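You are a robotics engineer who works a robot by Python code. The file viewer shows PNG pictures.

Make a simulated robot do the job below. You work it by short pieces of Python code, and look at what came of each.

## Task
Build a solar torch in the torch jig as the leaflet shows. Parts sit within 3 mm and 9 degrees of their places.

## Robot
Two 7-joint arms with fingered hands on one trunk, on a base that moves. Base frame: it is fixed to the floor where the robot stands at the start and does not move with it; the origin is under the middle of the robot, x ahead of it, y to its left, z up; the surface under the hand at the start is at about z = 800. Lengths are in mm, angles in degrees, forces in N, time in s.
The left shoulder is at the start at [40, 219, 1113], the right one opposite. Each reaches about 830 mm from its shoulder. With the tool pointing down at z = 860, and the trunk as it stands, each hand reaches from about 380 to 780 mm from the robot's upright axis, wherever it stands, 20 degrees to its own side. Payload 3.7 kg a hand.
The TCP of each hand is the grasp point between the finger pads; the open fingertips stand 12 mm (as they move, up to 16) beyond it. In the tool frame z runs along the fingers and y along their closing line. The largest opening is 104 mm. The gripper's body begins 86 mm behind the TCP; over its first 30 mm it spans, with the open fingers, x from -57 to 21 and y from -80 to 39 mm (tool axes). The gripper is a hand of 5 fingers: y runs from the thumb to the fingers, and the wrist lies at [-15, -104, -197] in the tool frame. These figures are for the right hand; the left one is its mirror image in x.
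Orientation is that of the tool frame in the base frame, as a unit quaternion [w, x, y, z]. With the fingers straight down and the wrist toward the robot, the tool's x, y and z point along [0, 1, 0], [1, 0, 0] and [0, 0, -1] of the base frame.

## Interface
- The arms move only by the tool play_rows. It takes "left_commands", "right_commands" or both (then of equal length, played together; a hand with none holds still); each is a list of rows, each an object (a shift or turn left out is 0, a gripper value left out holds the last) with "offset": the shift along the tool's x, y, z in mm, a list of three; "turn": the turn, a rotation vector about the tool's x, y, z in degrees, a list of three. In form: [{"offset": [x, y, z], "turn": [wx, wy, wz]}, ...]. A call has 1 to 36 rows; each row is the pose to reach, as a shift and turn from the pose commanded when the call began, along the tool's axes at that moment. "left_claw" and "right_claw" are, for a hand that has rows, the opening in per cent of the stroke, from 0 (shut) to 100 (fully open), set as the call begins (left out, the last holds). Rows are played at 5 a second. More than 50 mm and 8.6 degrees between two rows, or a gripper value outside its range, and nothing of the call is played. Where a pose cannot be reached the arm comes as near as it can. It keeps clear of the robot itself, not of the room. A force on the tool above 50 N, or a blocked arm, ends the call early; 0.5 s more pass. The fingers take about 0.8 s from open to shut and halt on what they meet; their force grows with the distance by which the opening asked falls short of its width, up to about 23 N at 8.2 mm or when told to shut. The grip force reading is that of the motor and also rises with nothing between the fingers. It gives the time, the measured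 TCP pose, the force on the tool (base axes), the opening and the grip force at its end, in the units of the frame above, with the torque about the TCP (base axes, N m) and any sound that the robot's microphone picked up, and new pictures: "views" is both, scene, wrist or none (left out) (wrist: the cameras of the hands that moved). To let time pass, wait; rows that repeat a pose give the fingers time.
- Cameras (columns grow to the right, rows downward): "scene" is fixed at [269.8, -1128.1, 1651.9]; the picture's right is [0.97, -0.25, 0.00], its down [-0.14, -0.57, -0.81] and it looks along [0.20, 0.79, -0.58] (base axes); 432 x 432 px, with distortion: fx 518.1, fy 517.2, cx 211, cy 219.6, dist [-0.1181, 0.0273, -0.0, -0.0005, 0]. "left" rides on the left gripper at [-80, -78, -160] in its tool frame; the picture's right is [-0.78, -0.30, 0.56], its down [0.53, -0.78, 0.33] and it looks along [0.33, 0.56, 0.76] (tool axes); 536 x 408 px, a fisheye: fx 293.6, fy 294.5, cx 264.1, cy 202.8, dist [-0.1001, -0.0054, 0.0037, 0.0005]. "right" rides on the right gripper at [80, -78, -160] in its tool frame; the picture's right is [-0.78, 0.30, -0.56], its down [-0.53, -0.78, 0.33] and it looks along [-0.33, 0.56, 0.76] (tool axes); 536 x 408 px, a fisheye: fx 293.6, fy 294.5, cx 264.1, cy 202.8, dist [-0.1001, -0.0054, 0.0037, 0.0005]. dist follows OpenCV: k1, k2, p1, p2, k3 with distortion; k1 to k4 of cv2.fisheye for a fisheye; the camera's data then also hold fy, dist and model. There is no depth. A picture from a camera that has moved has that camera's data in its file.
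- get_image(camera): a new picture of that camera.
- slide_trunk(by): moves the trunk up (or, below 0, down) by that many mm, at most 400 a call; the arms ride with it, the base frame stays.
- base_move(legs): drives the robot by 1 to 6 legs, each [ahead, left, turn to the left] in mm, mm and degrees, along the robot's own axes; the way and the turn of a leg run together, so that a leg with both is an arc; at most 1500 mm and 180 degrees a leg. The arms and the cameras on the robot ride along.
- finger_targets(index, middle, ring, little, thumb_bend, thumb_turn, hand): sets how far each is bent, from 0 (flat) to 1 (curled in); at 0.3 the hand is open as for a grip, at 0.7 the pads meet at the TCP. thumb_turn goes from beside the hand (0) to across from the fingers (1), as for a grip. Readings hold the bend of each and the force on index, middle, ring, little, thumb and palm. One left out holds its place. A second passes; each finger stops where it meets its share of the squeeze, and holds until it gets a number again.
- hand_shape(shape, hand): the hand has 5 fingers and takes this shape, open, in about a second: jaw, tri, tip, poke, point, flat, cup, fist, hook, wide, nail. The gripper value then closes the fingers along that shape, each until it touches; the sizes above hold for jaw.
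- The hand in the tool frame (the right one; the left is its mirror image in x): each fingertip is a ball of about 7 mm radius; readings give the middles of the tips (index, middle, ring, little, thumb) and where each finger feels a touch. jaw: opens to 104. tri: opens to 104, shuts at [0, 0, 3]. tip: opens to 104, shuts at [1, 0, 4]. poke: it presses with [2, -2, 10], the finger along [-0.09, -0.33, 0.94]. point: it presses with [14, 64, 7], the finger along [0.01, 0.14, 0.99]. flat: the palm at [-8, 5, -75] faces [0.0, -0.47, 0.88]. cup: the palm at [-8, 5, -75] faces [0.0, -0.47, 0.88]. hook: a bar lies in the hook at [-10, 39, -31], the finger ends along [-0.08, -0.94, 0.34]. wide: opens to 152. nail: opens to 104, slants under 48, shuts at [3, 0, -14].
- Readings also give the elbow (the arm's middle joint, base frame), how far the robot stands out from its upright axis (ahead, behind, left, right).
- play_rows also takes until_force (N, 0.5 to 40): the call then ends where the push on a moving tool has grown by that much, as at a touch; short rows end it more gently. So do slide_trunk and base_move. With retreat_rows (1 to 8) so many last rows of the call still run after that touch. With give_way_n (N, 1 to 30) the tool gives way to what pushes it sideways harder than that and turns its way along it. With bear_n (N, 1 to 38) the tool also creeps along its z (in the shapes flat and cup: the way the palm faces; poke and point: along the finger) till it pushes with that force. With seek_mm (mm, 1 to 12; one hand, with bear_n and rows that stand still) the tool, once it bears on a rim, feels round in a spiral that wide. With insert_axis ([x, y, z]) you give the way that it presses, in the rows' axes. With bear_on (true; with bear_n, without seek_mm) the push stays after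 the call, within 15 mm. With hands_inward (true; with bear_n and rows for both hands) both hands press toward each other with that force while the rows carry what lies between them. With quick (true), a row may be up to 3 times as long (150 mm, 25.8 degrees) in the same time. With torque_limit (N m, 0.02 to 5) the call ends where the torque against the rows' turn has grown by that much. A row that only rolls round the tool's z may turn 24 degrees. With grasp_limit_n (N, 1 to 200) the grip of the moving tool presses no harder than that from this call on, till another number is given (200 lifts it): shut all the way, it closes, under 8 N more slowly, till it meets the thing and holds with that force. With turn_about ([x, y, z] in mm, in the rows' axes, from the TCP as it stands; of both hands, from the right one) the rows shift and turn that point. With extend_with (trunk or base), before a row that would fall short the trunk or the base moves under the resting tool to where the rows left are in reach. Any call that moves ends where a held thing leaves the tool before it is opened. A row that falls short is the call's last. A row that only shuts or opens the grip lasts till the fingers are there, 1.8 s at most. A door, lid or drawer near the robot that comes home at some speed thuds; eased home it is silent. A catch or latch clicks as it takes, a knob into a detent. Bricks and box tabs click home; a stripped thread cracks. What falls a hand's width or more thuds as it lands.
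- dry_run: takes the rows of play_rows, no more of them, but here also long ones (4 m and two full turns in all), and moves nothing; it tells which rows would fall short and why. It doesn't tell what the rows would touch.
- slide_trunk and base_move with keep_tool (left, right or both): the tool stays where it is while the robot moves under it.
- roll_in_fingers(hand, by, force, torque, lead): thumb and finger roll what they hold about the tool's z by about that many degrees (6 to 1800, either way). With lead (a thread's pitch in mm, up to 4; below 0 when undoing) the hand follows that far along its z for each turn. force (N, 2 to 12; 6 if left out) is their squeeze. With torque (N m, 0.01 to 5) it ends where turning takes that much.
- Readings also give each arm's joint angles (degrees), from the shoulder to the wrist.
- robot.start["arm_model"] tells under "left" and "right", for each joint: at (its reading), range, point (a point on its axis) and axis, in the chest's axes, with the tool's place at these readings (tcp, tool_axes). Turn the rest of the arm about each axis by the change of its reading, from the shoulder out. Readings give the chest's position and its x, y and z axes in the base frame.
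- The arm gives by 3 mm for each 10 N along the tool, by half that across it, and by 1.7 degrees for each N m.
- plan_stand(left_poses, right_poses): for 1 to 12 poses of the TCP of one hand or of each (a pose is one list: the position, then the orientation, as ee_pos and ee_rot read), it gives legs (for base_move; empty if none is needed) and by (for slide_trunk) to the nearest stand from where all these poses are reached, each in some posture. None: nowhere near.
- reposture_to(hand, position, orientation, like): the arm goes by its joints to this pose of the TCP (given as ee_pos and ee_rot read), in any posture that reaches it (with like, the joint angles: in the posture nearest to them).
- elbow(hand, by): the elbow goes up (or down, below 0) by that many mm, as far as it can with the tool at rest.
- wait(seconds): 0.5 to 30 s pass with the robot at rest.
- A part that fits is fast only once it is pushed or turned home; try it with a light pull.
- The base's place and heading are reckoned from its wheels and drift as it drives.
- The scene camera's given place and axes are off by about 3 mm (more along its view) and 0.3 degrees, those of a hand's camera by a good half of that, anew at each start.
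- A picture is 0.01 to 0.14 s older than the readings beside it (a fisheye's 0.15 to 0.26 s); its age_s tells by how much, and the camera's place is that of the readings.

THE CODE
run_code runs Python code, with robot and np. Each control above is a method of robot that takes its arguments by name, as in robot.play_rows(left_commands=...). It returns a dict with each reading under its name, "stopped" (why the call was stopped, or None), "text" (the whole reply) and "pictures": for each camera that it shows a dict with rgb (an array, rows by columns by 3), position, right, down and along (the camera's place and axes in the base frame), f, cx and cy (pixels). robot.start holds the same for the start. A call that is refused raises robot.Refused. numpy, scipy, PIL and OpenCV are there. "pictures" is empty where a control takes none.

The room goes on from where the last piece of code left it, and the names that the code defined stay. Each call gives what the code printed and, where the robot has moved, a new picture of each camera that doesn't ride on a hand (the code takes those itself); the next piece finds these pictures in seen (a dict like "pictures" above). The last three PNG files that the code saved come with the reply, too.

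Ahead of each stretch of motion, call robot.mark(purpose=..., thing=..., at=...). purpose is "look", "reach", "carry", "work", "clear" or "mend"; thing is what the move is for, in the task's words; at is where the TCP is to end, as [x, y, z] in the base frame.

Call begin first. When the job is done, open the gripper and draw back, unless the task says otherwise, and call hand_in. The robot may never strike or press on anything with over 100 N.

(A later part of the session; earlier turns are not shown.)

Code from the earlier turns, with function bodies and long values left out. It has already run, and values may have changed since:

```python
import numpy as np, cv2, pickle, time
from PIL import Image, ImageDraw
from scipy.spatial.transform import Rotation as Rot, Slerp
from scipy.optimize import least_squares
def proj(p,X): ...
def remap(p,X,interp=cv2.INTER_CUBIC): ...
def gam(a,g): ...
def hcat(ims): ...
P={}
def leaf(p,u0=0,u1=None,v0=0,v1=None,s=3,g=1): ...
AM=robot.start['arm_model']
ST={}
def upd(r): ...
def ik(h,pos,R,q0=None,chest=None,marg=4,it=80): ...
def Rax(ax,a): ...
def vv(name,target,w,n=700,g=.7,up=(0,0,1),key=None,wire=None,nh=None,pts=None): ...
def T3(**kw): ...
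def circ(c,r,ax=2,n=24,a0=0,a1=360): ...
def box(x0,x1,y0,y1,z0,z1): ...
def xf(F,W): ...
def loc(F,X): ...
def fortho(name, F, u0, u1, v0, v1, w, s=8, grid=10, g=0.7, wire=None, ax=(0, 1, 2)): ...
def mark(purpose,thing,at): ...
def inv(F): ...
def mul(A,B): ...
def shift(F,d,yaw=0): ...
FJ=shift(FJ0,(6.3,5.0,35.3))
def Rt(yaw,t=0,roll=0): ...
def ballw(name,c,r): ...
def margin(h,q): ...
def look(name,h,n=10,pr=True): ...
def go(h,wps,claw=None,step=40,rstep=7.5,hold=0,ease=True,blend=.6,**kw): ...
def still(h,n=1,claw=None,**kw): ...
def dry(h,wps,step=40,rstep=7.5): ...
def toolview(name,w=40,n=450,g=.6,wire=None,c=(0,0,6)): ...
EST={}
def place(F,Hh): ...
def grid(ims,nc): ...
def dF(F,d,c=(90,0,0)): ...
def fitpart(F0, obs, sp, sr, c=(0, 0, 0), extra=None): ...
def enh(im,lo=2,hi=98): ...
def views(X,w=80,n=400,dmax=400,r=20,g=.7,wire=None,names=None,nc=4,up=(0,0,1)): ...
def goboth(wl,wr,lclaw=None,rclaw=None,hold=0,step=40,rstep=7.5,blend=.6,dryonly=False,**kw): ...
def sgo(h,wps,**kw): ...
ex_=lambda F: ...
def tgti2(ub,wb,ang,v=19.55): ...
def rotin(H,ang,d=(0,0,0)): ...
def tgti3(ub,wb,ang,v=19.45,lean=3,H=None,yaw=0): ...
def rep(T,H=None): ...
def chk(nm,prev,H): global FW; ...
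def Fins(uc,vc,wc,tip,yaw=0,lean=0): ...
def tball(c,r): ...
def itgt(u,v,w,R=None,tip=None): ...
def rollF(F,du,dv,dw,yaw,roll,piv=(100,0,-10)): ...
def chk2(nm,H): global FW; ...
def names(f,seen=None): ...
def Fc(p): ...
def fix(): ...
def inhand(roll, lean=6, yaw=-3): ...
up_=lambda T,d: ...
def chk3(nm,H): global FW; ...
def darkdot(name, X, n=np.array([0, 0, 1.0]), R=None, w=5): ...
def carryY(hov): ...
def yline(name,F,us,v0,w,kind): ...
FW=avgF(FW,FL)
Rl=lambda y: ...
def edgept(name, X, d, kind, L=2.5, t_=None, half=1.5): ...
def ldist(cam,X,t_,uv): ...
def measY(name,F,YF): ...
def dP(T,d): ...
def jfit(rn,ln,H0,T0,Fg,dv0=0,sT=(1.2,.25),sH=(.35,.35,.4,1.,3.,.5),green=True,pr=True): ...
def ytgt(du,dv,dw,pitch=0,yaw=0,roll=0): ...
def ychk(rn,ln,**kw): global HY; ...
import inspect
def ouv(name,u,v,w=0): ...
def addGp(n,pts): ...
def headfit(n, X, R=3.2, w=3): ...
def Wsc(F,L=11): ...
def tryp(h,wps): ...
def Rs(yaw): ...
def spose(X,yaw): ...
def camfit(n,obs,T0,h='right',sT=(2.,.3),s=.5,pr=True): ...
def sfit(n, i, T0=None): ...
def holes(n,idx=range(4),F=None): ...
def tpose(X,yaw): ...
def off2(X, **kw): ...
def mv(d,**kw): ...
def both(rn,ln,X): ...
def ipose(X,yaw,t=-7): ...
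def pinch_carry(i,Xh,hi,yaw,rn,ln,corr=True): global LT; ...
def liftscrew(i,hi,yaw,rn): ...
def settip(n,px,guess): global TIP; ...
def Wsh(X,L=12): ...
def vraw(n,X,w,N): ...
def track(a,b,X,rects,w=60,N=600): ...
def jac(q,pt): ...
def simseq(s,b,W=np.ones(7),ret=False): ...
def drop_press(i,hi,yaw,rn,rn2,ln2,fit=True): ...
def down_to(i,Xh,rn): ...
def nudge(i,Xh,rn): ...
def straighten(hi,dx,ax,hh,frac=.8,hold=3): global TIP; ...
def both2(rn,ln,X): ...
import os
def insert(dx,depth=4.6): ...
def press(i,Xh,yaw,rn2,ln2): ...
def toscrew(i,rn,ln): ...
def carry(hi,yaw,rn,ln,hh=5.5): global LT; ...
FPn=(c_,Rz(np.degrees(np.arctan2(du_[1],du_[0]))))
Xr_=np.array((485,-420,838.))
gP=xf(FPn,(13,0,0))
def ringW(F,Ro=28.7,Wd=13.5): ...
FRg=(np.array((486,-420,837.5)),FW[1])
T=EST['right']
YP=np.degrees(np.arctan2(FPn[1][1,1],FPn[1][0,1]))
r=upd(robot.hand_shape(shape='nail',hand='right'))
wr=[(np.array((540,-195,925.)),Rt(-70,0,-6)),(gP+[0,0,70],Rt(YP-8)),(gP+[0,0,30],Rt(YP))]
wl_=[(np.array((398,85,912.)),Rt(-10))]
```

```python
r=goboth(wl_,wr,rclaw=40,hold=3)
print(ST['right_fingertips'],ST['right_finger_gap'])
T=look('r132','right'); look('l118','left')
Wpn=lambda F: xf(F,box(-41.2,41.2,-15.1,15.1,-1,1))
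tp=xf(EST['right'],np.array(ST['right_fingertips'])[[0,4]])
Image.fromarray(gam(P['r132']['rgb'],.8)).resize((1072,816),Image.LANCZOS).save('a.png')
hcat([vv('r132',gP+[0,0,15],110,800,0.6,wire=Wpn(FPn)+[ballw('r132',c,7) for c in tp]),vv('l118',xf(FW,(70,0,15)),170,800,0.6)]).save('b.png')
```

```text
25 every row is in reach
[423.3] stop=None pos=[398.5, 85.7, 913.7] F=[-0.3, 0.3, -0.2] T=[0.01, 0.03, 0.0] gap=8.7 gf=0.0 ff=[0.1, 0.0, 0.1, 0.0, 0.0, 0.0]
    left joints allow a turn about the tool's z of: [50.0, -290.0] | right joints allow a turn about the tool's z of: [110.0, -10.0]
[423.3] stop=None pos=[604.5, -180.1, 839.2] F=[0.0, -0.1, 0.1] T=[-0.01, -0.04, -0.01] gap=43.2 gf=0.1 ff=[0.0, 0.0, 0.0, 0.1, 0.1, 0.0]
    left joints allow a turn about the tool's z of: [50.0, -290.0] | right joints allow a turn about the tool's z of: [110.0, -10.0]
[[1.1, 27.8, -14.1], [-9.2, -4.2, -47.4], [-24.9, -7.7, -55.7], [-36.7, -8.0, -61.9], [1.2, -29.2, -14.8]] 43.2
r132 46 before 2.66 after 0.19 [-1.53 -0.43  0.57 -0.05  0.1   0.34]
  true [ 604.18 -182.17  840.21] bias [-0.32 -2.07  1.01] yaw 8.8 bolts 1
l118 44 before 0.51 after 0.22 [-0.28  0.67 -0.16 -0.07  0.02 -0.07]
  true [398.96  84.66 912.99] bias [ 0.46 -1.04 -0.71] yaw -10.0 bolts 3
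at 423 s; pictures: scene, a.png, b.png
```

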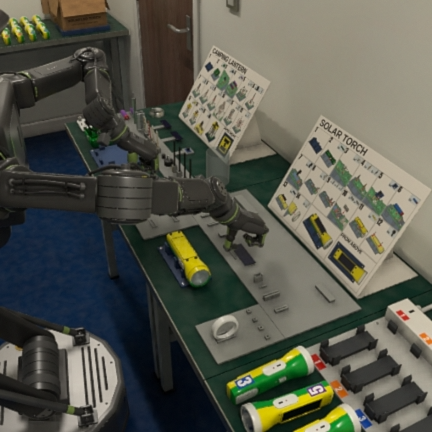

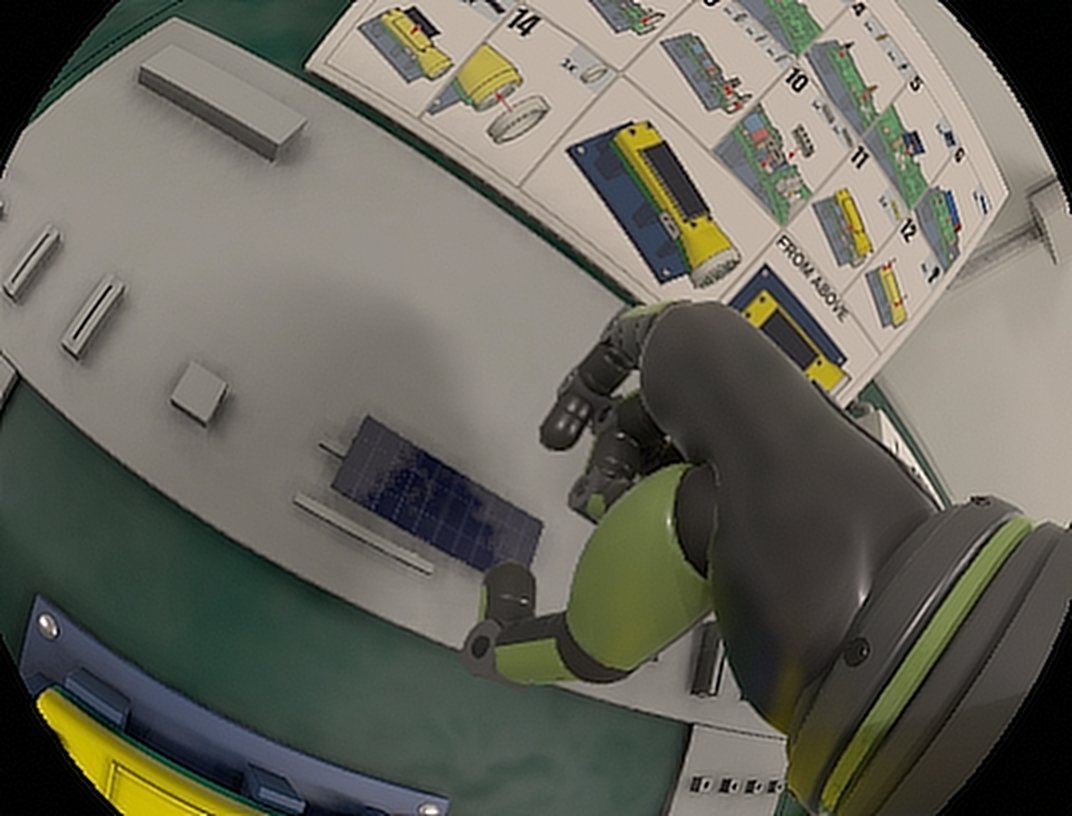

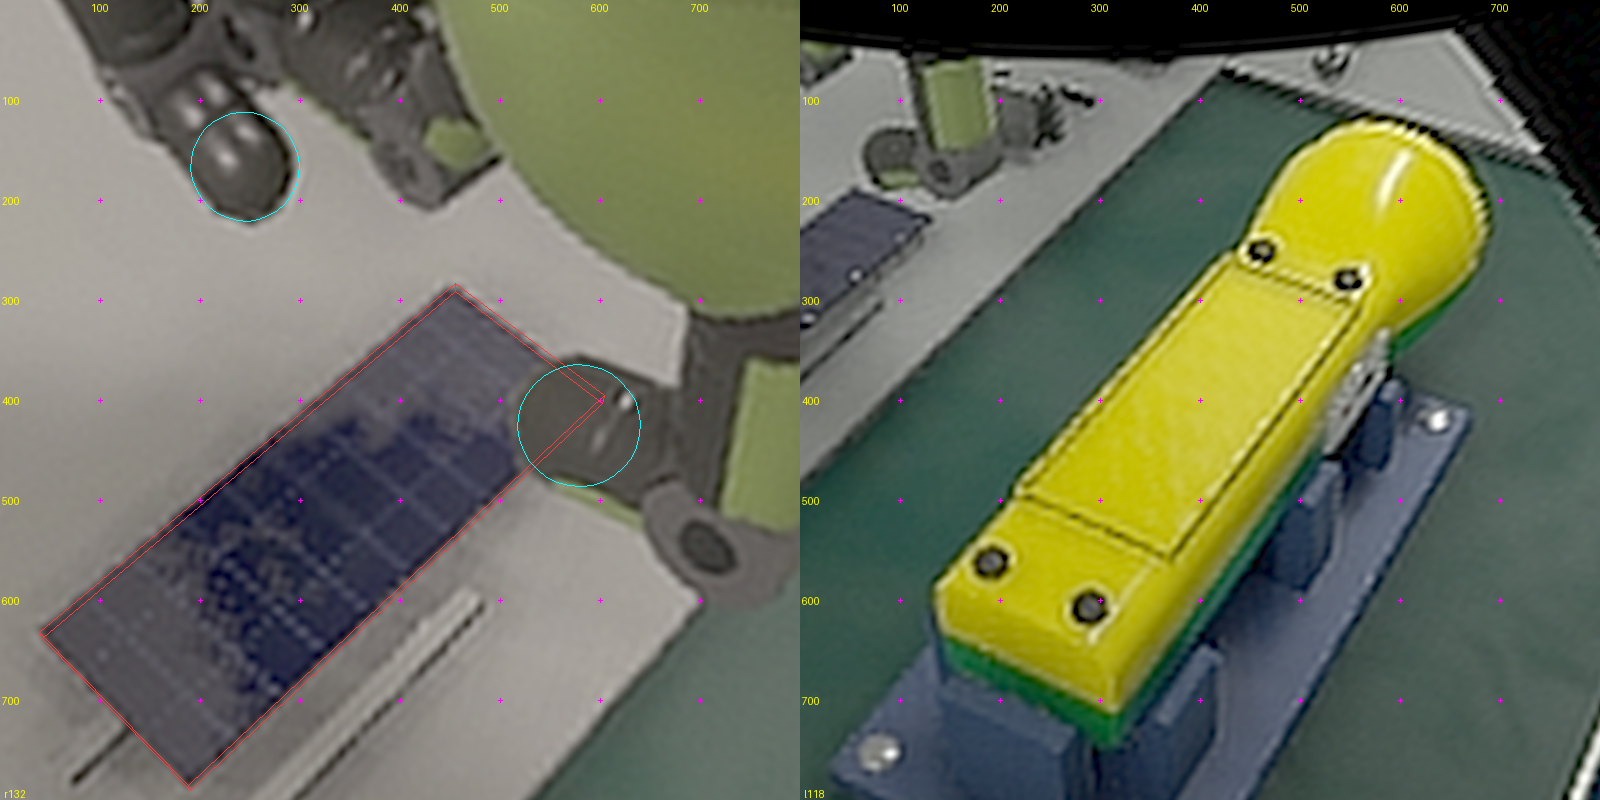

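```python
for f_ in ('a.png','b.png','c.png'):
    if os.path.exists(f_): os.remove(f_)
X,e=T3(**{'kr90':(254,205),'kr101':(255,205),'kr115':(203,222),'kr77':(228,203),'kl37':(245,233),'kr24':(243,225),'kr11':(254,225),'kl5':(243,233)}); print('rail end',X,loc(FPn,X),e)
fortho('r132',FPn,-60,60,-45,35,0,10,5,0.6,wire=Wpn(FPn)).save('a.png')
print(loc(FPn,tp))
hcat([toolview('r132',90,800,0.5,c=(0,0,-12)),enh(vv('l118',tp[1],60,800,0.5),1,99)]).save('b.png')
```

```text
rail end [ 580.53 -177.02  811.02] [  4.91 -22.62  -2.31] [9.88, 9.75, 8.06, 5.98, 8.74, 6.39, 4.58, 9.11]
[[ 12.79  27.69  41.04]
 [ 12.36 -29.31  41.61]]
at 423 s; pictures: a.png, b.png
```

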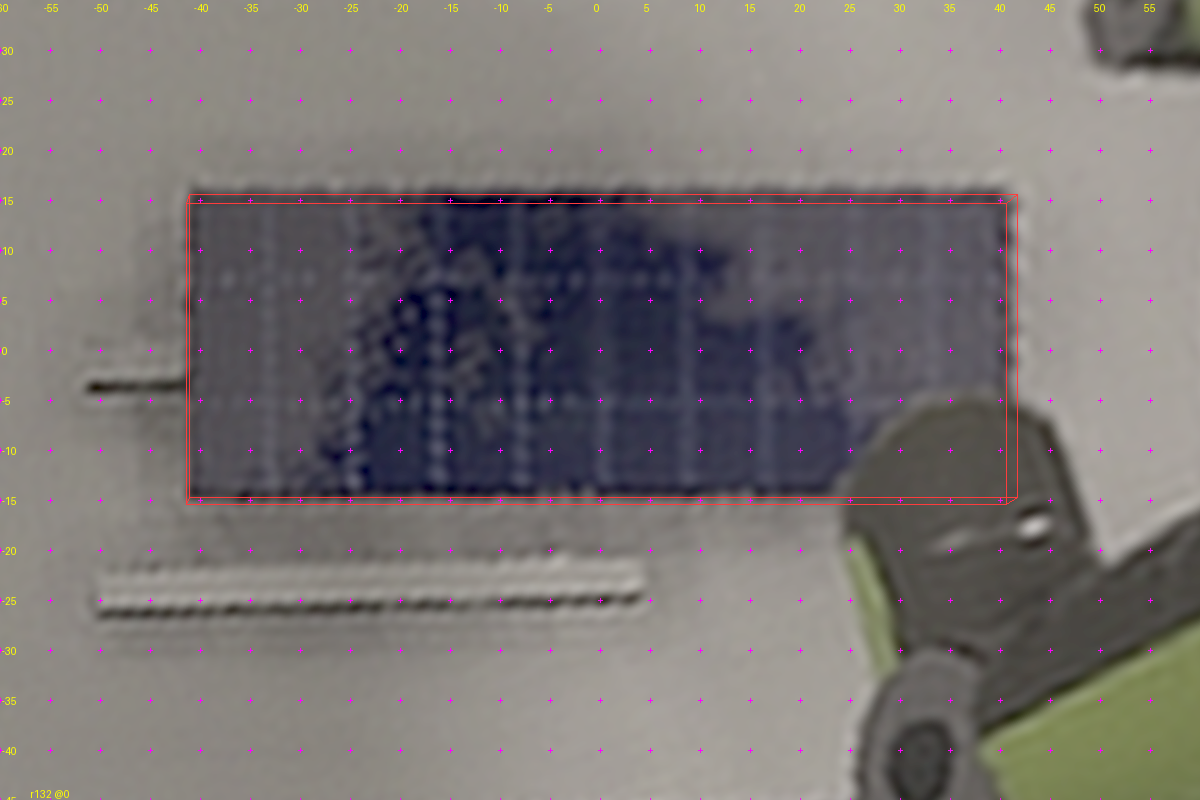

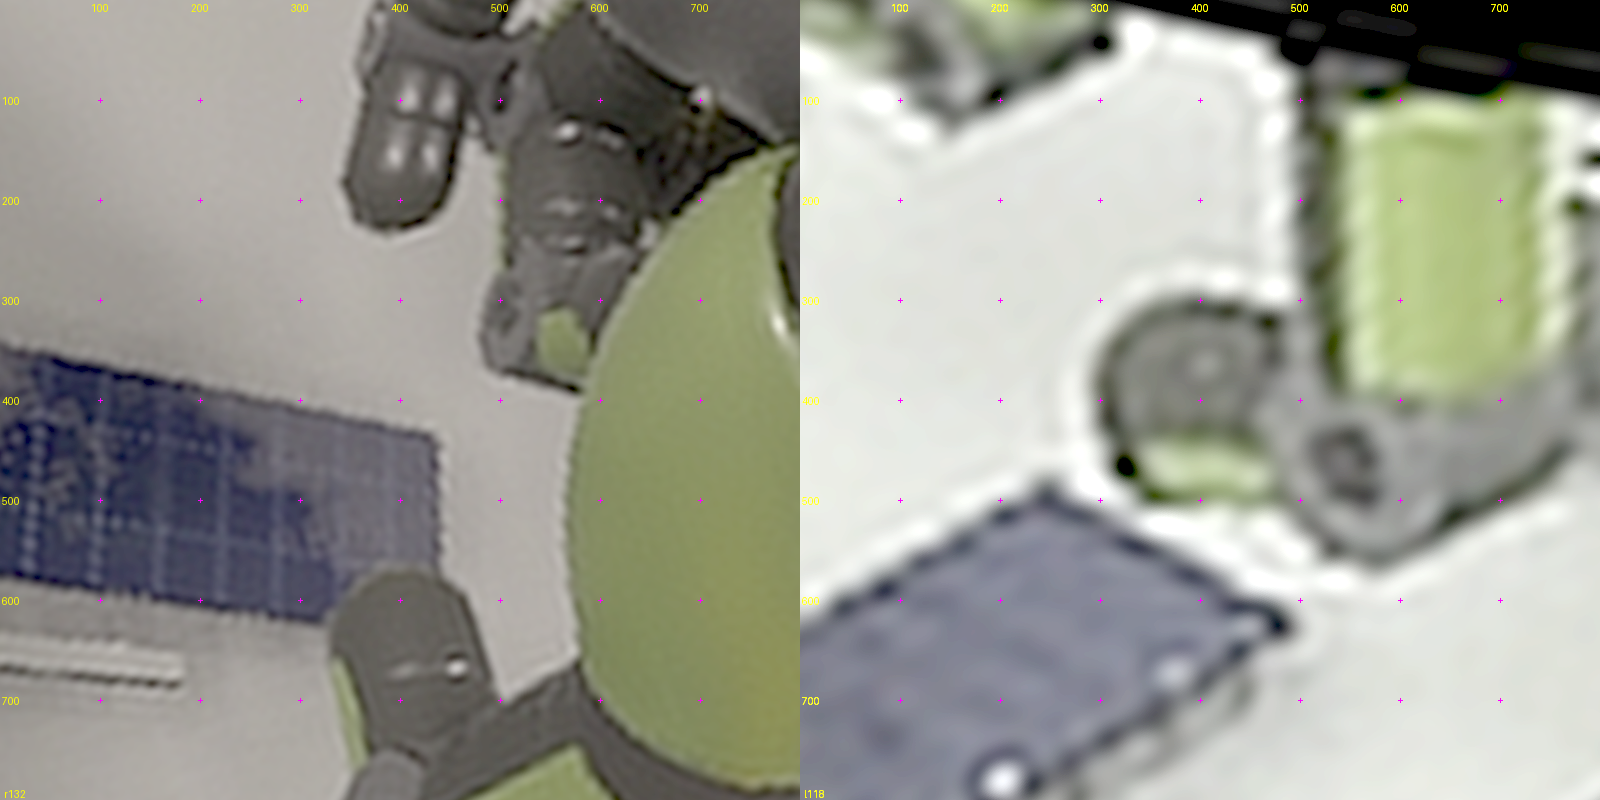

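```python
MN=np.array((1.15,-0.7,-14.45))
Rp_=Rt(YP); tgp=xf(FPn,(14.3,0.4,0)); tgp[2]=821.3
r=sgo('right',[(tgp-Rp_@MN+[0,0,8],Rp_,12),(tgp-Rp_@MN,Rp_,5)],hold=3,until_force=3)
T=look('r133','right'); look('l119','left',pr=False)
tp=xf(EST['right'],np.array(r['right_fingertips'])[[0,4]]); print(loc(FPn,tp))
hcat([vv('r133',gP,100,800,0.6,wire=Wpn(FPn)+[ballw('r133',c,7) for c in tp]),vv('l119',gP,100,800,0.6,wire=Wpn(FPn)+[ballw('l119',c,7) for c in tp])]).save('a.png'); os.remove('b.png')
```

```text
5 rows: every row is in reach
right fingertips at the last pose, as now bent (base frame): [[634.0, -178.0, 821.0], [604.0, -193.0, 854.0], [604.0, -209.0, 863.0], [605.0, -220.0, 869.0], [578.0, -187.0, 822.0]]
[425.6] stop=None pos=[605.6, -183.4, 807.3] F=[-0.2, 0.5, 0.0] T=[0.03, 0.01, 0.02] gap=43.2 gf=0.0 ff=[0.0, 0.1, 0.0, 0.0, 0.1, 0.0]
    right joints allow a turn about the tool's z of: [110.0, -10.0]
r133 94 before 0.42 after 0.19 [-0.3   0.53 -0.24 -0.04  0.   -0.  ]
  true [ 606.38 -183.62  807.22] bias [ 0.78 -0.22 -0.08] yaw 9.1 bolts 0
[[ 14.38  29.62   8.04]
 [ 14.3  -27.38   8.62]]
at 426 s; pictures: scene, a.png
```

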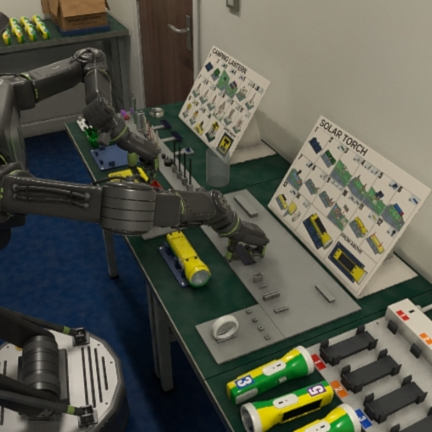

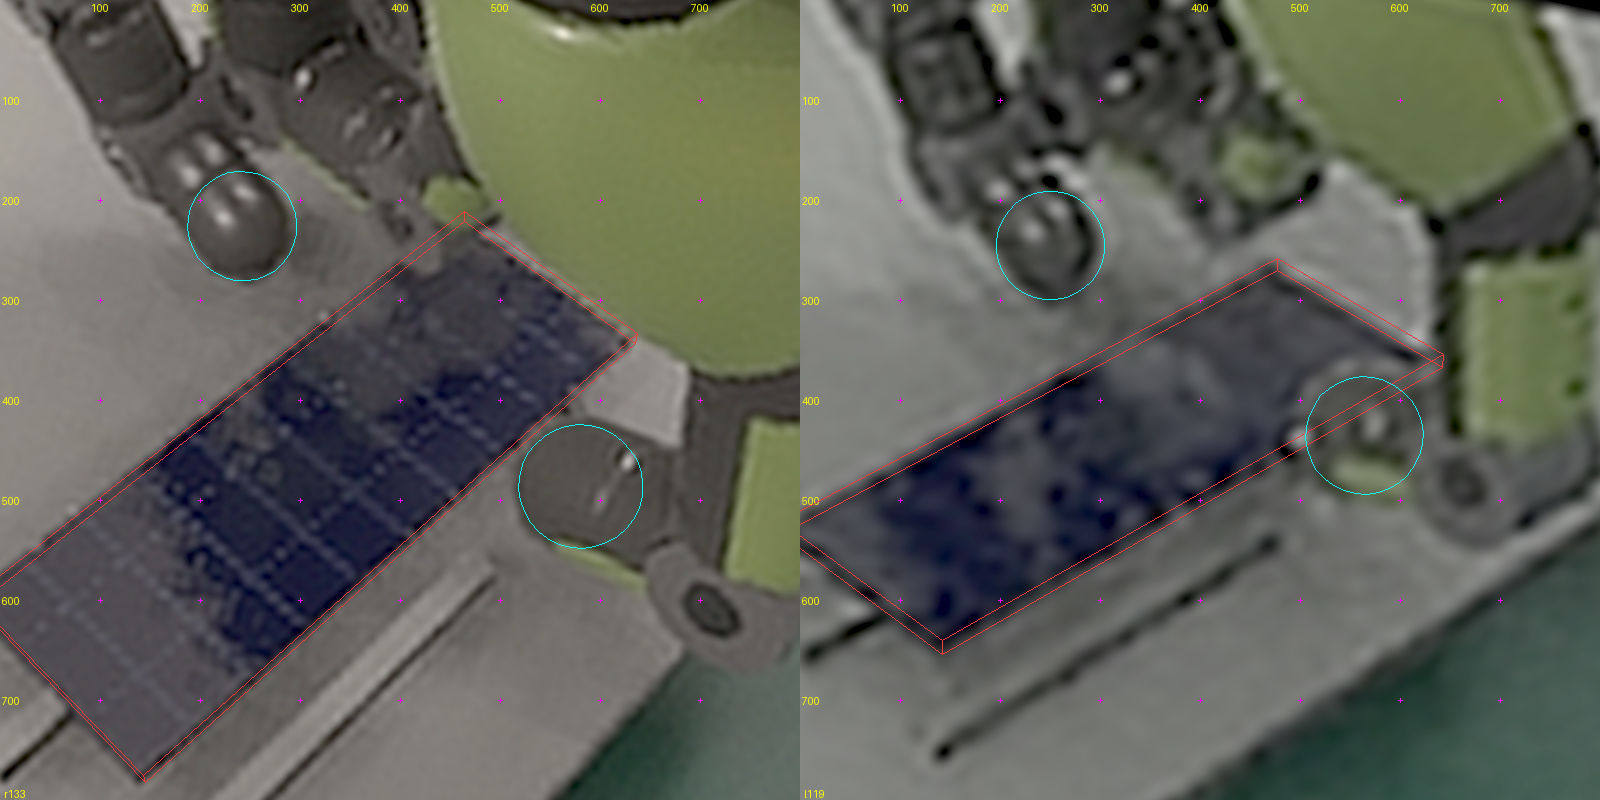

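```python
T=EST['right']
r=go('right',[(T[0]+FPn[1]@np.array((0,-0.6,-2.0)),T[1])],step=2,ease=False,bear_n=3,hold=4)
print(r['right_fingertips'][0],r['right_fingertips'][4],r.get('right_touch'))
T=look('r134','right'); look('l120','left',pr=False)
tp=xf(EST['right'],np.array(r['right_fingertips'])[[0,4]]); print(loc(FPn,tp))
hcat([vv('r134',gP,80,800,0.6,wire=Wpn(FPn)+[ballw('r134',c,7) for c in tp]),vv('l120',gP,80,800,0.6,wire=Wpn(FPn)+[ballw('l120',c,7) for c in tp])]).save('a.png')
```

```text
[427.2] stop=None pos=[607.3, -182.3, 797.6] F=[0.8, -0.5, 3.2] T=[0.0, -0.03, 0.03] gap=42.8 gf=0.2 ff=[2.9, 0.0, 0.0, 0.1, 0.6, 0.1]
    right joints allow a turn about the tool's z of: [110.0, -10.0]
[1.1, 27.8, -14.1] [1.2, -29.2, -14.8] [[4.4, 24.2, -6.4], None, None, None, [-2.3, -23.4, -7.5]]
r134 92 before 1.79 after 0.23 [-0.9  -0.56 -1.11 -0.09 -0.03  0.13]
  true [ 607.1  -183.58  799.  ] bias [-0.2  -1.28  1.4 ] yaw 9.0 bolts 0
[[ 14.49  30.3   -0.09]
 [ 14.32 -26.7    0.33]]
at 427 s; pictures: scene, a.png
```

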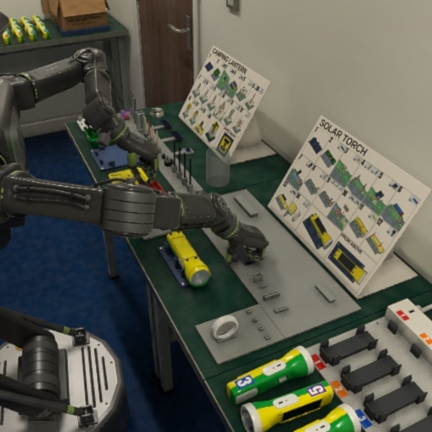

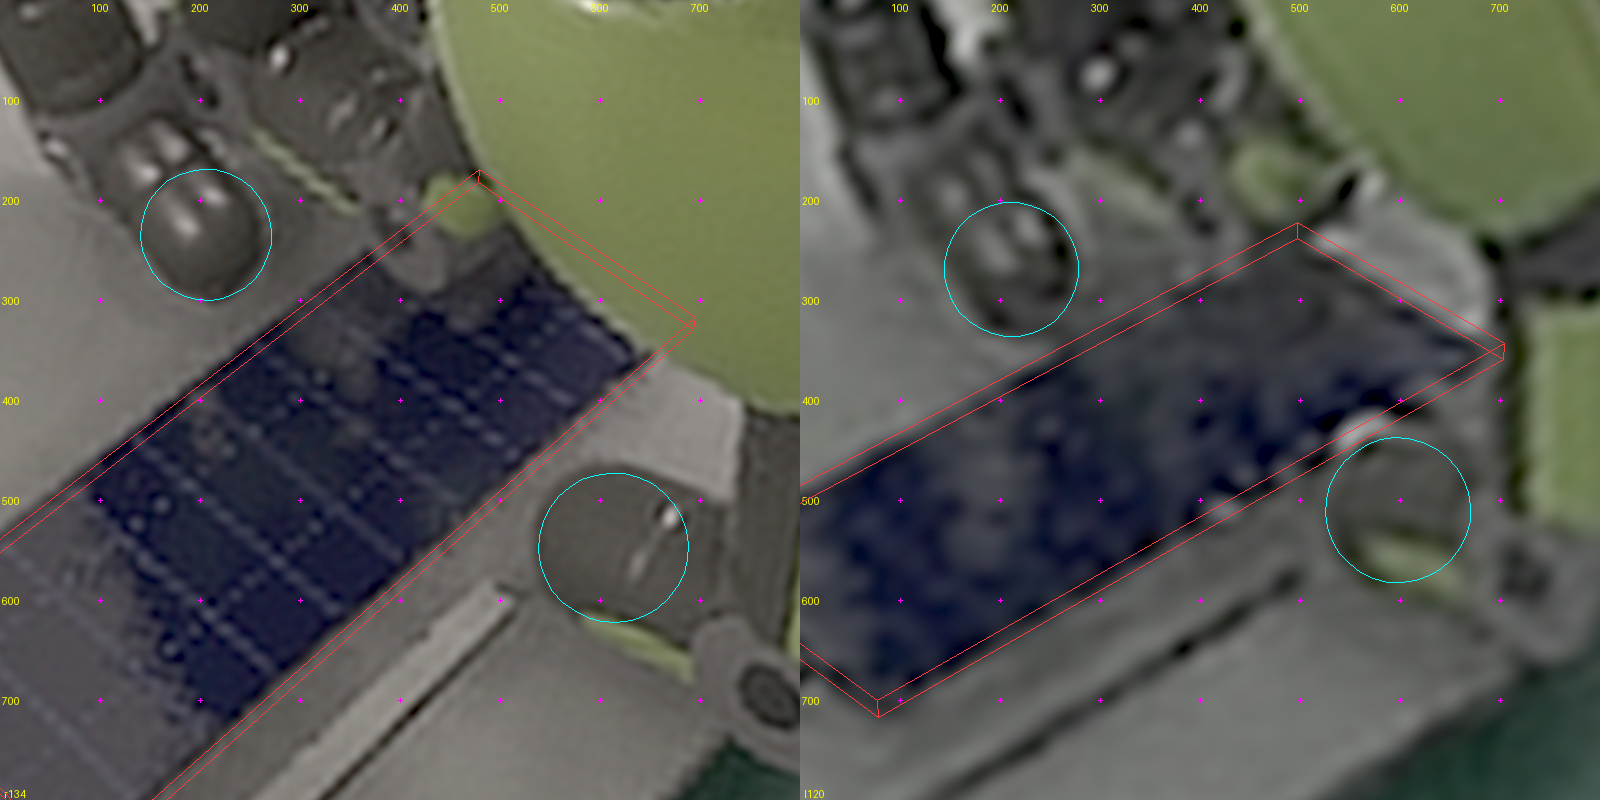

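```python
T=EST['right']
r=go('right',[(T[0]+FPn[1]@np.array((0,-1.2,2.1)),T[1])],step=3,hold=1)
r=still('right',1,claw=0,grasp_limit_n=5)
T=look('r135','right'); look('l121','left',pr=False)
tp=xf(EST['right'],np.array(r['right_fingertips'])[[0,4]]); print(loc(FPn,tp))
hcat([vv('r135',gP,110,800,0.6,wire=Wpn(FPn)+[ballw('r135',c,7) for c in tp]),vv('l121',gP,110,800,0.6,wire=Wpn(FPn)+[ballw('l121',c,7) for c in tp])]).save('a.png')
```

```text
[428.1] stop=None pos=[603.5, -183.5, 800.2] F=[0.1, 1.3, 1.8] T=[-0.01, -0.02, -0.01] gap=42.8 gf=0.1 ff=[1.7, 0.1, 0.1, 0.0, 0.0, 0.0]
    right joints allow a turn about the tool's z of: [110.0, -10.0]
[429.2] stop=None pos=[604.1, -183.8, 799.3] F=[-0.1, -0.7, 1.4] T=[0.0, 0.03, 0.0] gap=26.8 gf=4.9 ff=[2.9, 0.1, 0.0, 0.0, 5.8, 0.0]
    right joints allow a turn about the tool's z of: [110.0, -10.0]
   tips [1.9, 18.7, -13.4] [1.0, -23.0, -14.5] touch [[3.0, 13.6, -13.9], None, None, None, [2.0, -16.9, -9.6]] meanF [0.12, -0.18, 1.15]
r135 93 before 0.53 after 0.22 [-0.29 -0.01  0.17  0.04  0.02  0.03]
  true [ 604.95 -184.34  799.96] bias [ 0.85 -0.54  0.66] yaw 9.1 bolts 0
[[ 14.08  18.99   0.09]
 [ 14.96 -22.72   1.06]]
at 429 s; pictures: scene, a.png
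```

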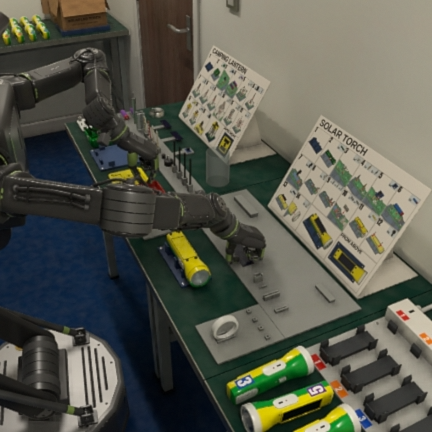

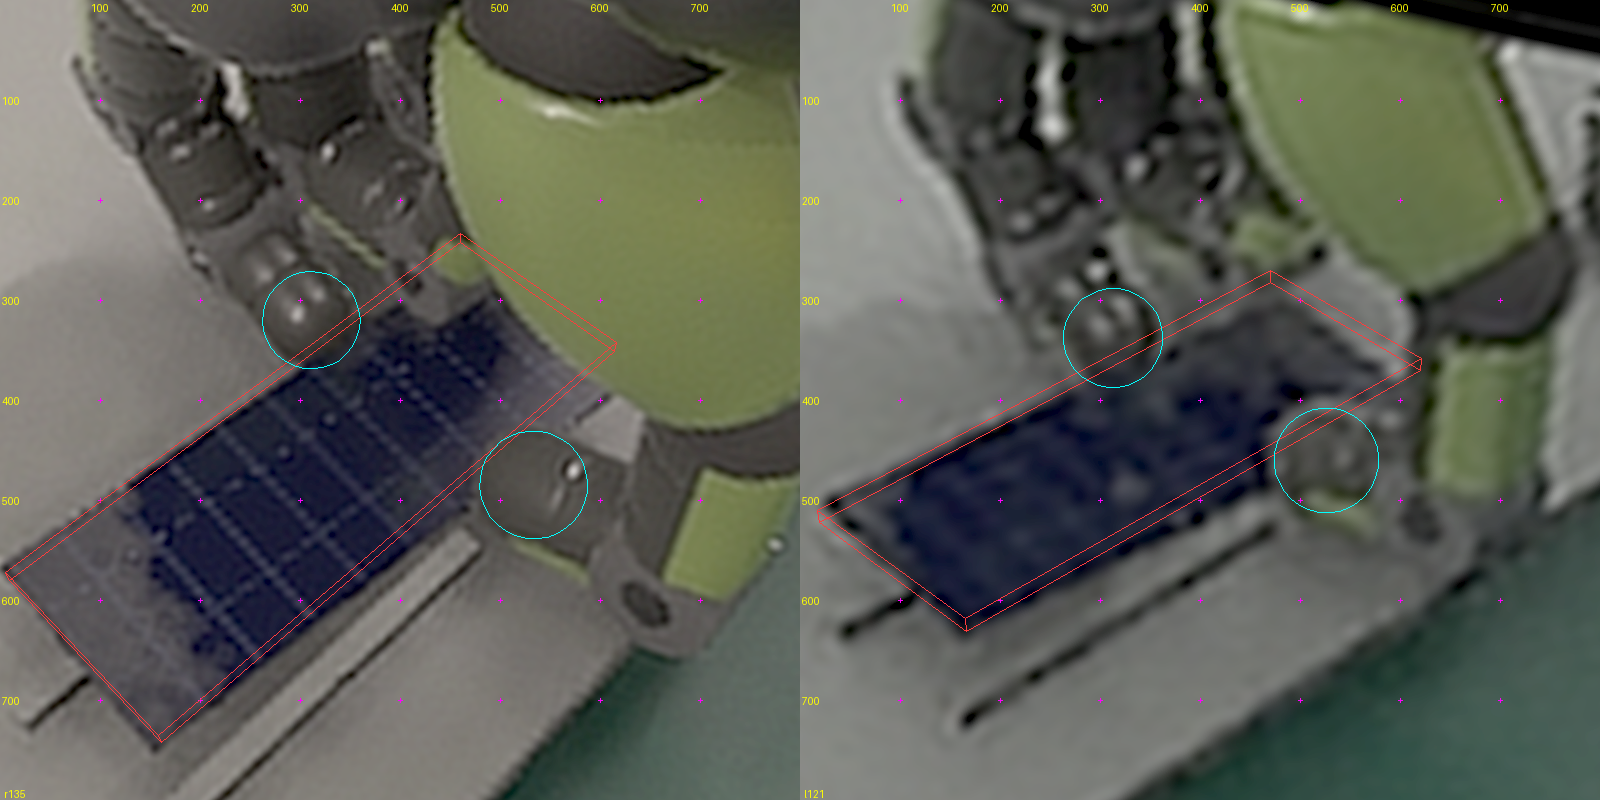

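```python
T=EST['right']; mark('carry','solar panel',xf(FW,(84,-1,26))-Rp_@MN)
r=go('right',[(T[0]+[0,0,24],T[1])],step=8,ease=False,hold=2)
print(r['right_fingertips'][0],r['right_fingertips'][4],r.get('right_touch'))
T=look('r136','right'); look('l122','left',pr=False)
tp=xf(EST['right'],np.array(r['right_fingertips'])[[0,4]]); print(loc(FPn,tp))
Fh_=shift(FPn,(0,-2,23))
hcat([vv('r136',Fh_[0],120,900,0.6,wire=Wpn(Fh_)),vv('l122',Fh_[0],120,900,0.6,wire=Wpn(Fh_))]).save('a.png')
```

```text
[430.3] stop=None pos=[604.2, -183.4, 822.9] F=[-1.0, 0.9, -0.6] T=[0.0, -0.01, -0.03] gap=23.9 gf=5.4 ff=[5.6, 0.0, 0.0, 0.1, 9.5, 0.1]
    right joints allow a turn about the tool's z of: [110.0, -10.0]
[3.2, 18.0, -13.9] [2.0, -21.6, -14.2] [[3.0, 13.3, -13.3], None, None, None, [2.8, -15.9, -8.5]]
r136 97 before 0.16 after 0.14 [ 0.15 -0.1   0.12 -0.04  0.02  0.02]
  true [ 604.5  -183.92  823.07] bias [ 0.3  -0.52  0.17] yaw 9.1 bolts 0
[[ 12.27  17.9   23.7 ]
 [ 13.48 -21.7   23.87]]
at 430 s; pictures: scene, a.png
```

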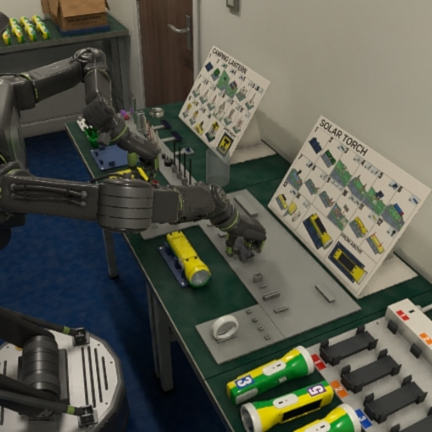

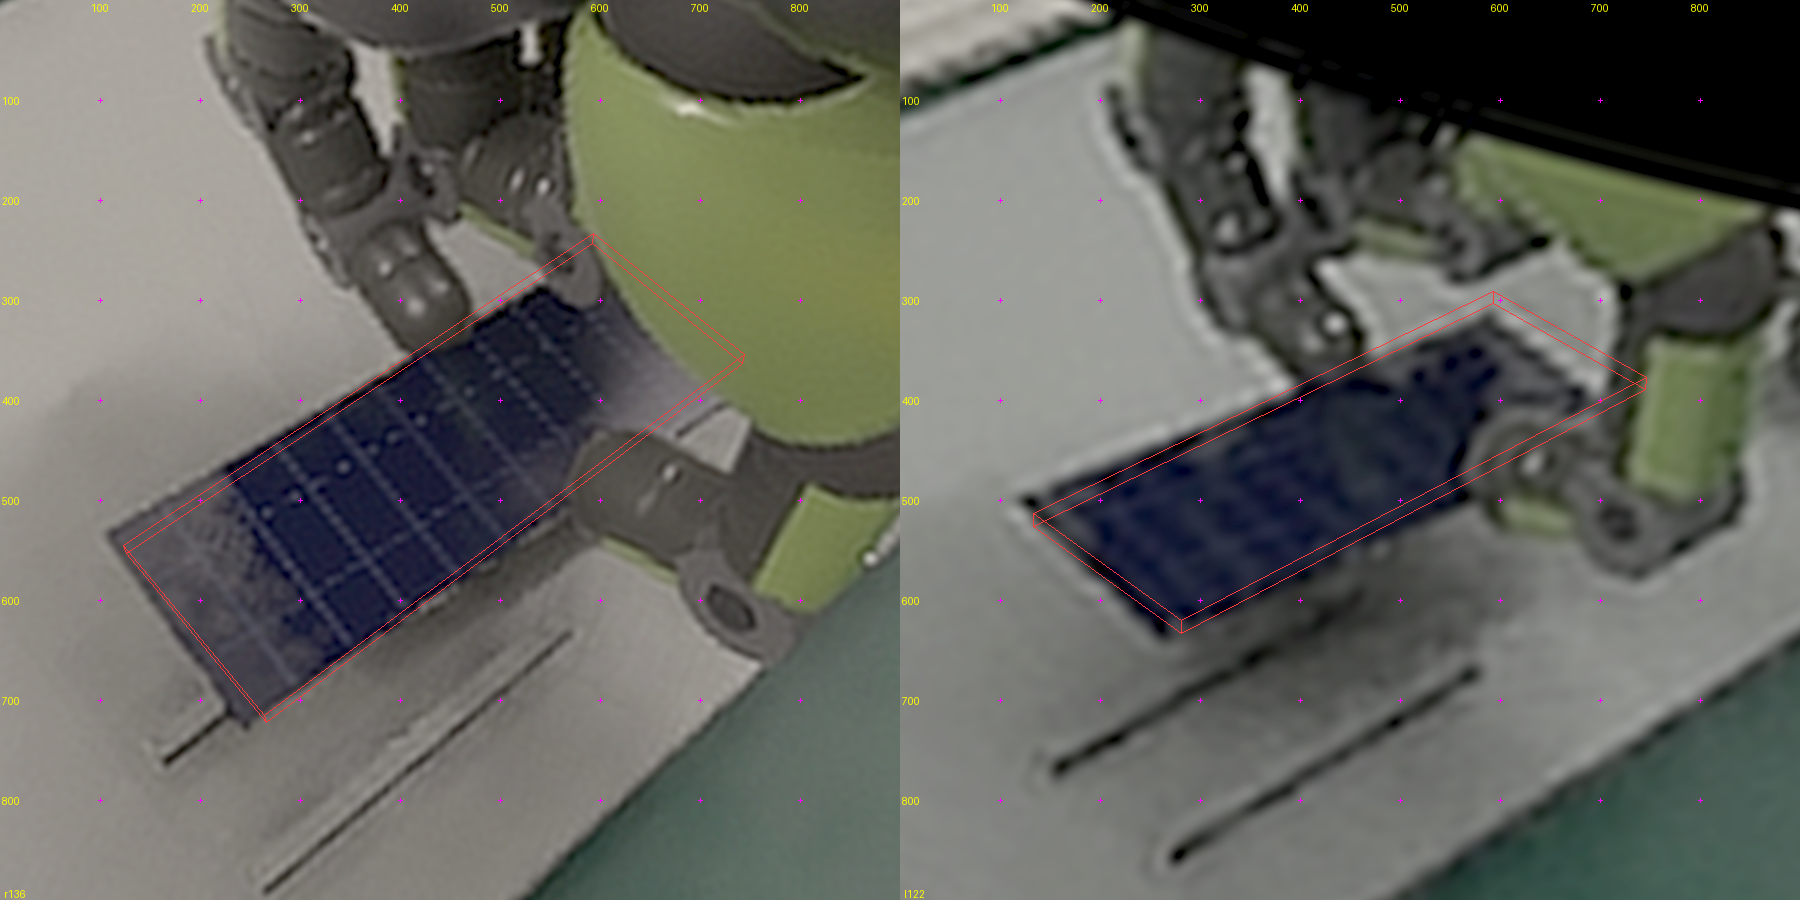

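```python
from scipy.spatial import ConvexHull
PLn,PWn,PTn=41.2,15.1,0.9
def silh(cam,F):
    # silhouette edges of the panel as pairs of model points
    c=loc(F,cam['position']); E_=[]
    for s in(1,-1):
        z=-PTn if s*c[1]>PWn else PTn; E_.append(('v',s,z))
        z=-PTn if s*c[0]>PLn else PTn; E_.append(('u',s,z))
    return E_
def pedges(n,F,skip=(),L=3.5,chan='lum',show=None):
    cam=P[n]; ob=[]
    for kind,s,z in silh(cam,F):
        for t in (np.arange(-38,39,4.) if kind=='v' else np.arange(-12,13,4.)):
            X=np.array((t,s*PWn,z)) if kind=='v' else np.array((s*PLn,t,z)); tt=np.array((1.,0,0)) if kind=='v' else np.array((0,1.,0)); d=np.array((0,s,0.)) if kind=='v' else np.array((s,0,0.))
            if any(k==kind+('+' if s>0 else '-') and a<=t<=b for k,a,b in skip): continue
            x=np.linspace(-L,L,71); G=xf(F,X+np.linspace(-1.5,1.5,7)[:,None,None]*tt+x[None,:,None]*d)
            a=remap(cam,G,cv2.INTER_LANCZOS4).astype(float).mean(0); g_=a[:,:2].mean(1)
            dd=np.gradient(cv2.GaussianBlur(g_[None],(0,0),2)[0]); k=dd.argmax()
            if k<4 or k>66 or g_[min(70,k+10)]-g_[max(0,k-10)]<15: continue
            w_=np.clip(dd-dd.max()*.5,0,None)*(np.abs(np.arange(71)-k)<12); xe=(w_*x).sum()/w_.sum()
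            ob.append((n,X,tt,proj(cam,xf(F,X+xe*d))))
    return ob
def pfit(F,specs,extra=None,it=3,sp=3,sr=8):
    F0=F
    for k in range(it):
        ob=sum([pedges(n,F,sk,3.5 if k==0 else 2.) for n,sk in specs],[])
        def f(x):
            G=dF(F,x,(14,0,0)); r_=[ldist(P[n],xf(G,X),G[1]@tt,uv)/.3 for n,X,tt,uv in ob]
            return np.r_[r_,x[:3]/sp,x[3:]/sr,[] if extra is None else extra(G)]
        o=least_squares(f,np.zeros(6),loss='soft_l1'); F=dF(F,o.x,(14,0,0))
    print('n',[(n,sum(b[0]==n for b in ob)) for n,_ in specs],'rms %.2f'%np.sqrt(np.mean(o.fun**2)),'sd',np.round(np.sqrt(np.diag(np.linalg.inv(o.jac.T@o.jac))),2))
    return F,ob
def ang(F,G): return np.round(Rot.from_matrix(G[1].T@F[1]).as_rotvec(degrees=True),2)
vv('r136',Fh_[0],120,900,0.6); vv('l122',Fh_[0],120,900,0.6)
F_=fitpart(Fh_,[('r136',(-41.2,15.1,.9),(108,537)),('r136',(-41.2,-15.1,-.9),(245,727)),('l122',(-41.2,15.1,.9),(118,497)),('l122',(-41.2,-15.1,-.9),(265,638)),('l122',(41.2,15.1,.9),(590,318))],3,8)
SKR=[('v+',3,24),('v+',30,50),('v-',3,27),('v-',34,50),('u+',-20,20)]; SKL=[('v+',3,26),('v-',0,50),('u+',-20,-6)]
F_,ob=pfit(F_,[('r136',SKR),('l122',SKL)])
HPn=mul(inv(EST['right']),F_); print('in hand',HPn[0],'angles vs start',ang(F_,FPn))
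print('edges at pinch in tool',xf(HPn,np.array([(15,15.1,0),(15,-15.1,0.)])))
hcat([vv('r136',Fh_[0],120,900,0.6,wire=Wpn(F_)),vv('l122',Fh_[0],120,900,0.6,wire=Wpn(F_))]).save('a.png')
```

```text
fit [-1.9   0.1  -1.73  5.75  4.25 -1.27] res [-0.1 -0.1  0.2  0.1  0.3  0.1 -0.3 -0.1 -0.1 -0. ]
n [('r136', 29), ('l122', 29)] rms 0.54 sd [0.1  0.15 0.26 0.55 0.29 0.21]
in hand [ 17.53  -1.5  -11.71] angles vs start [ 7.3   3.72 -1.68]
edges at pinch in tool [[  2.06  13.09 -12.53]
 [  3.09 -16.87  -8.83]]
at 430 s; pictures: a.png
```

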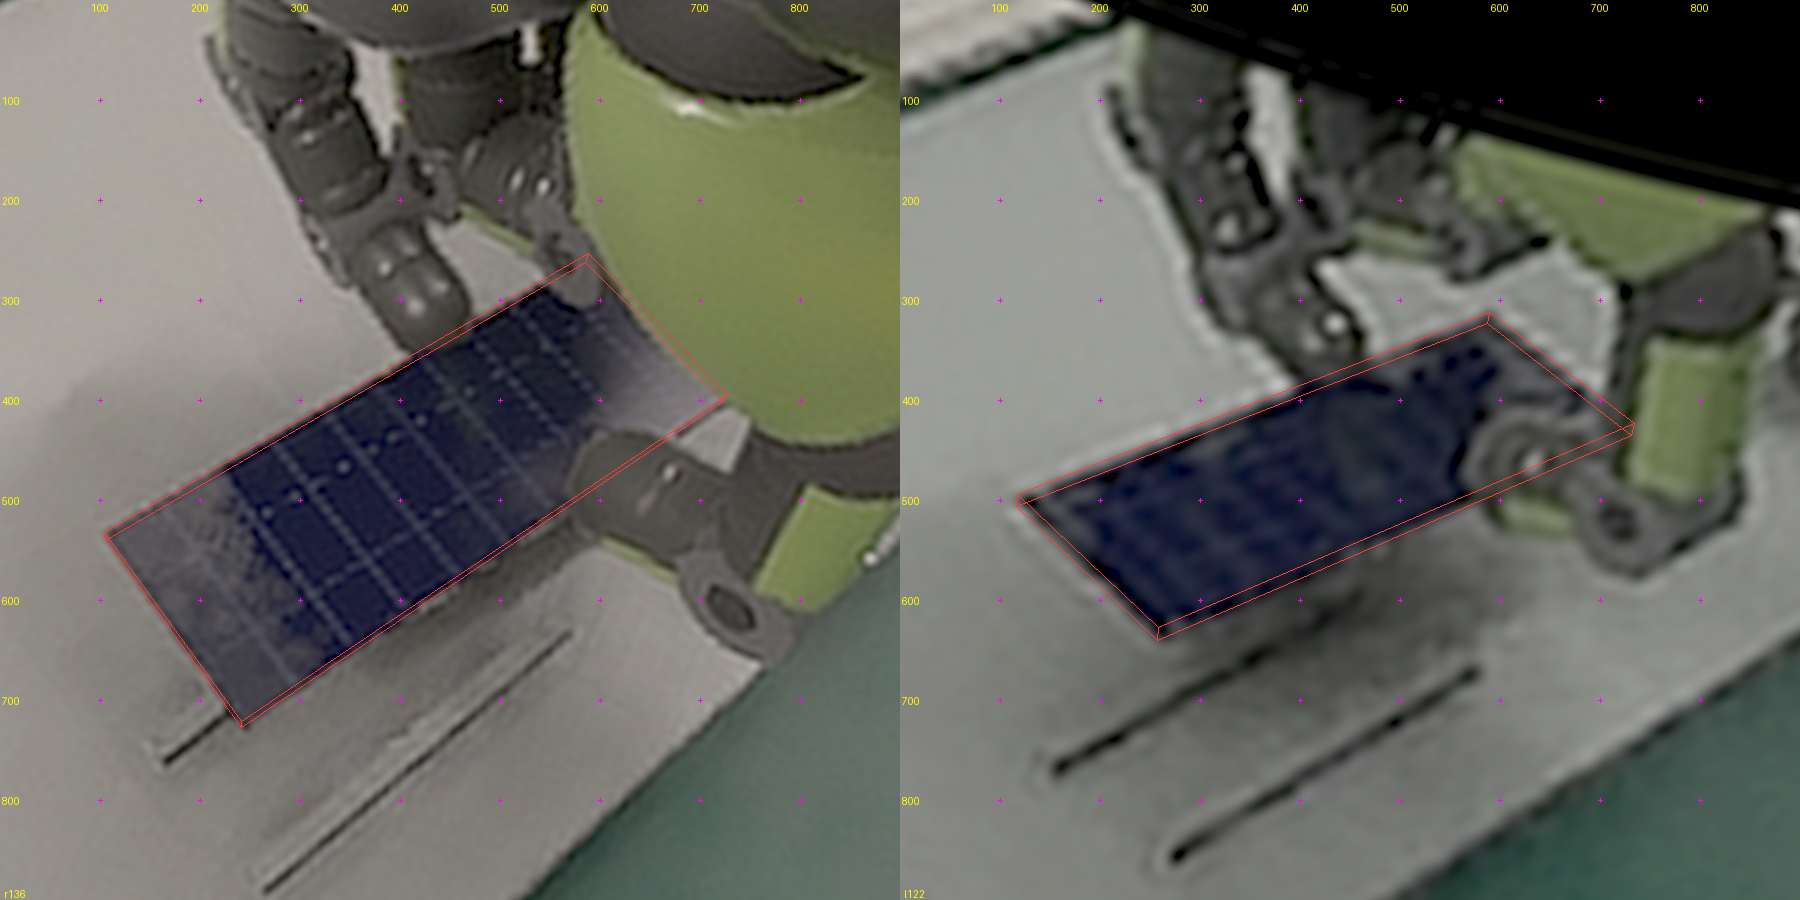

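```python
SCW=[(7.1,10.95),(7.1,-10.95),(117.2,10.95),(117.2,-10.95)]
def tfit(specs,F,pr=True):
    ob=[]
    for n,idx in specs:
        for i in idx:
            X=np.array((*SCW[i],17.9)); uv,sc=headfit(n,xf(F,X),w=2.5)
            if sc>25: ob.append((n,X,uv))
    def mk(x): return shift(shift(F,(62+x[0],x[1],0),x[2]),(-62,0,0))
    o=least_squares(lambda x: np.r_[np.concatenate([proj(P[n],xf(mk(x),X))-uv for n,X,uv in ob])/.3,x/np.array((3,3,2.))],np.zeros(3),loss='soft_l1'); G=mk(o.x)
    if pr: print('torch in FJ: tail',np.round(loc(FJ,G[0]),2),'u=117',np.round(loc(FJ,xf(G,(117,0,0))),2),'n',len(ob),'res',np.round(o.fun[:-3]*.3,1))
    return G
FT=shift(shift(FW,(62+1.5,-.8,0),-1.0),(-62,0,0))
FT=tfit([('l118',range(4)),('l119',range(4)),('l122',range(4))],FT)
def Wfr(F): return xf(F,box(68.75-42.05,68.75+42.05,-16.15,16.15,18.4,18.4)+box(68.75-43.35,68.75+43.35,-17.45,17.45,18.4,18.4))
def ptgt(du,dv,dw,roll=5,pitch=0,yaw=0):
    G=mul(shift(FT,(68.75+du,dv,17.7+dw),yaw),(np.zeros(3),Rax((1,0,0),roll)@Rax((0,1,0),pitch))); return place(G,HPn)
hv_=ptgt(0,0,11); T=EST['right']
r=sgo('right',[(T[0]+[-12,6,36],T[1]),(hv_[0]+[50,-6,24],hv_[1]),(hv_[0]+[0,0,8],hv_[1],20),(*hv_,5)],step=25,hold=3,blend=.5)
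print(r['right_fingertips'][0],r['right_fingertips'][4],r.get('right_touch'))
T=look('r137','right'); look('l123','left',pr=False)
F_=mul(EST['right'],HPn)
hcat([vv(n,xf(FT,(68,0,22)),130,900,0.6,wire=Wpn(F_)+Wfr(FT)) for n in('r137','l123')]).save('a.png')
```

```text
torch in FJ: tail [ 1.58  0.54 -1.72] u=117 [118.57  -0.7   -1.72] n 12 res [ 0.1  0.  -0.  -0.2  0.3  0.1 -0.2 -0.2 -0.   0.2  0.  -0.1  0.2  0.2 -0.2 -0.2 -0.   0.2 -0.1 -0.1  0.2  0.2 -0.2 -0.1]
11 rows: every row is in reach
right fingertips at the last pose, as now bent (base frame): [[476.0, -173.0, 875.0], [459.0, -185.0, 919.0], [459.0, -201.0, 927.0], [462.0, -213.0, 933.0], [437.0, -182.0, 876.0]]
[433.2] stop=None pos=[458.1, -181.3, 862.5] F=[0.1, -0.1, -0.1] T=[0.0, -0.03, 0.02] gap=24.8 gf=5.9 ff=[5.7, 0.0, 0.0, 0.0, 11.4, 0.0]
    right joints allow a turn about the tool's z of: [310.0, -30.0]
[1.8, 19.3, -14.1] [2.3, -20.9, -15.1] [[2.7, 15.1, -13.8], None, None, None, [1.6, -16.1, -8.4]]
r137 121 before 0.55 after 0.17 [-1.27 -0.16 -0.38 -0.09  0.04 -0.14]
  true [ 458.36 -182.08  862.24] bias [ 0.26 -0.78 -0.26] yaw 11.5 bolts 2
at 433 s; pictures: scene, a.png
```

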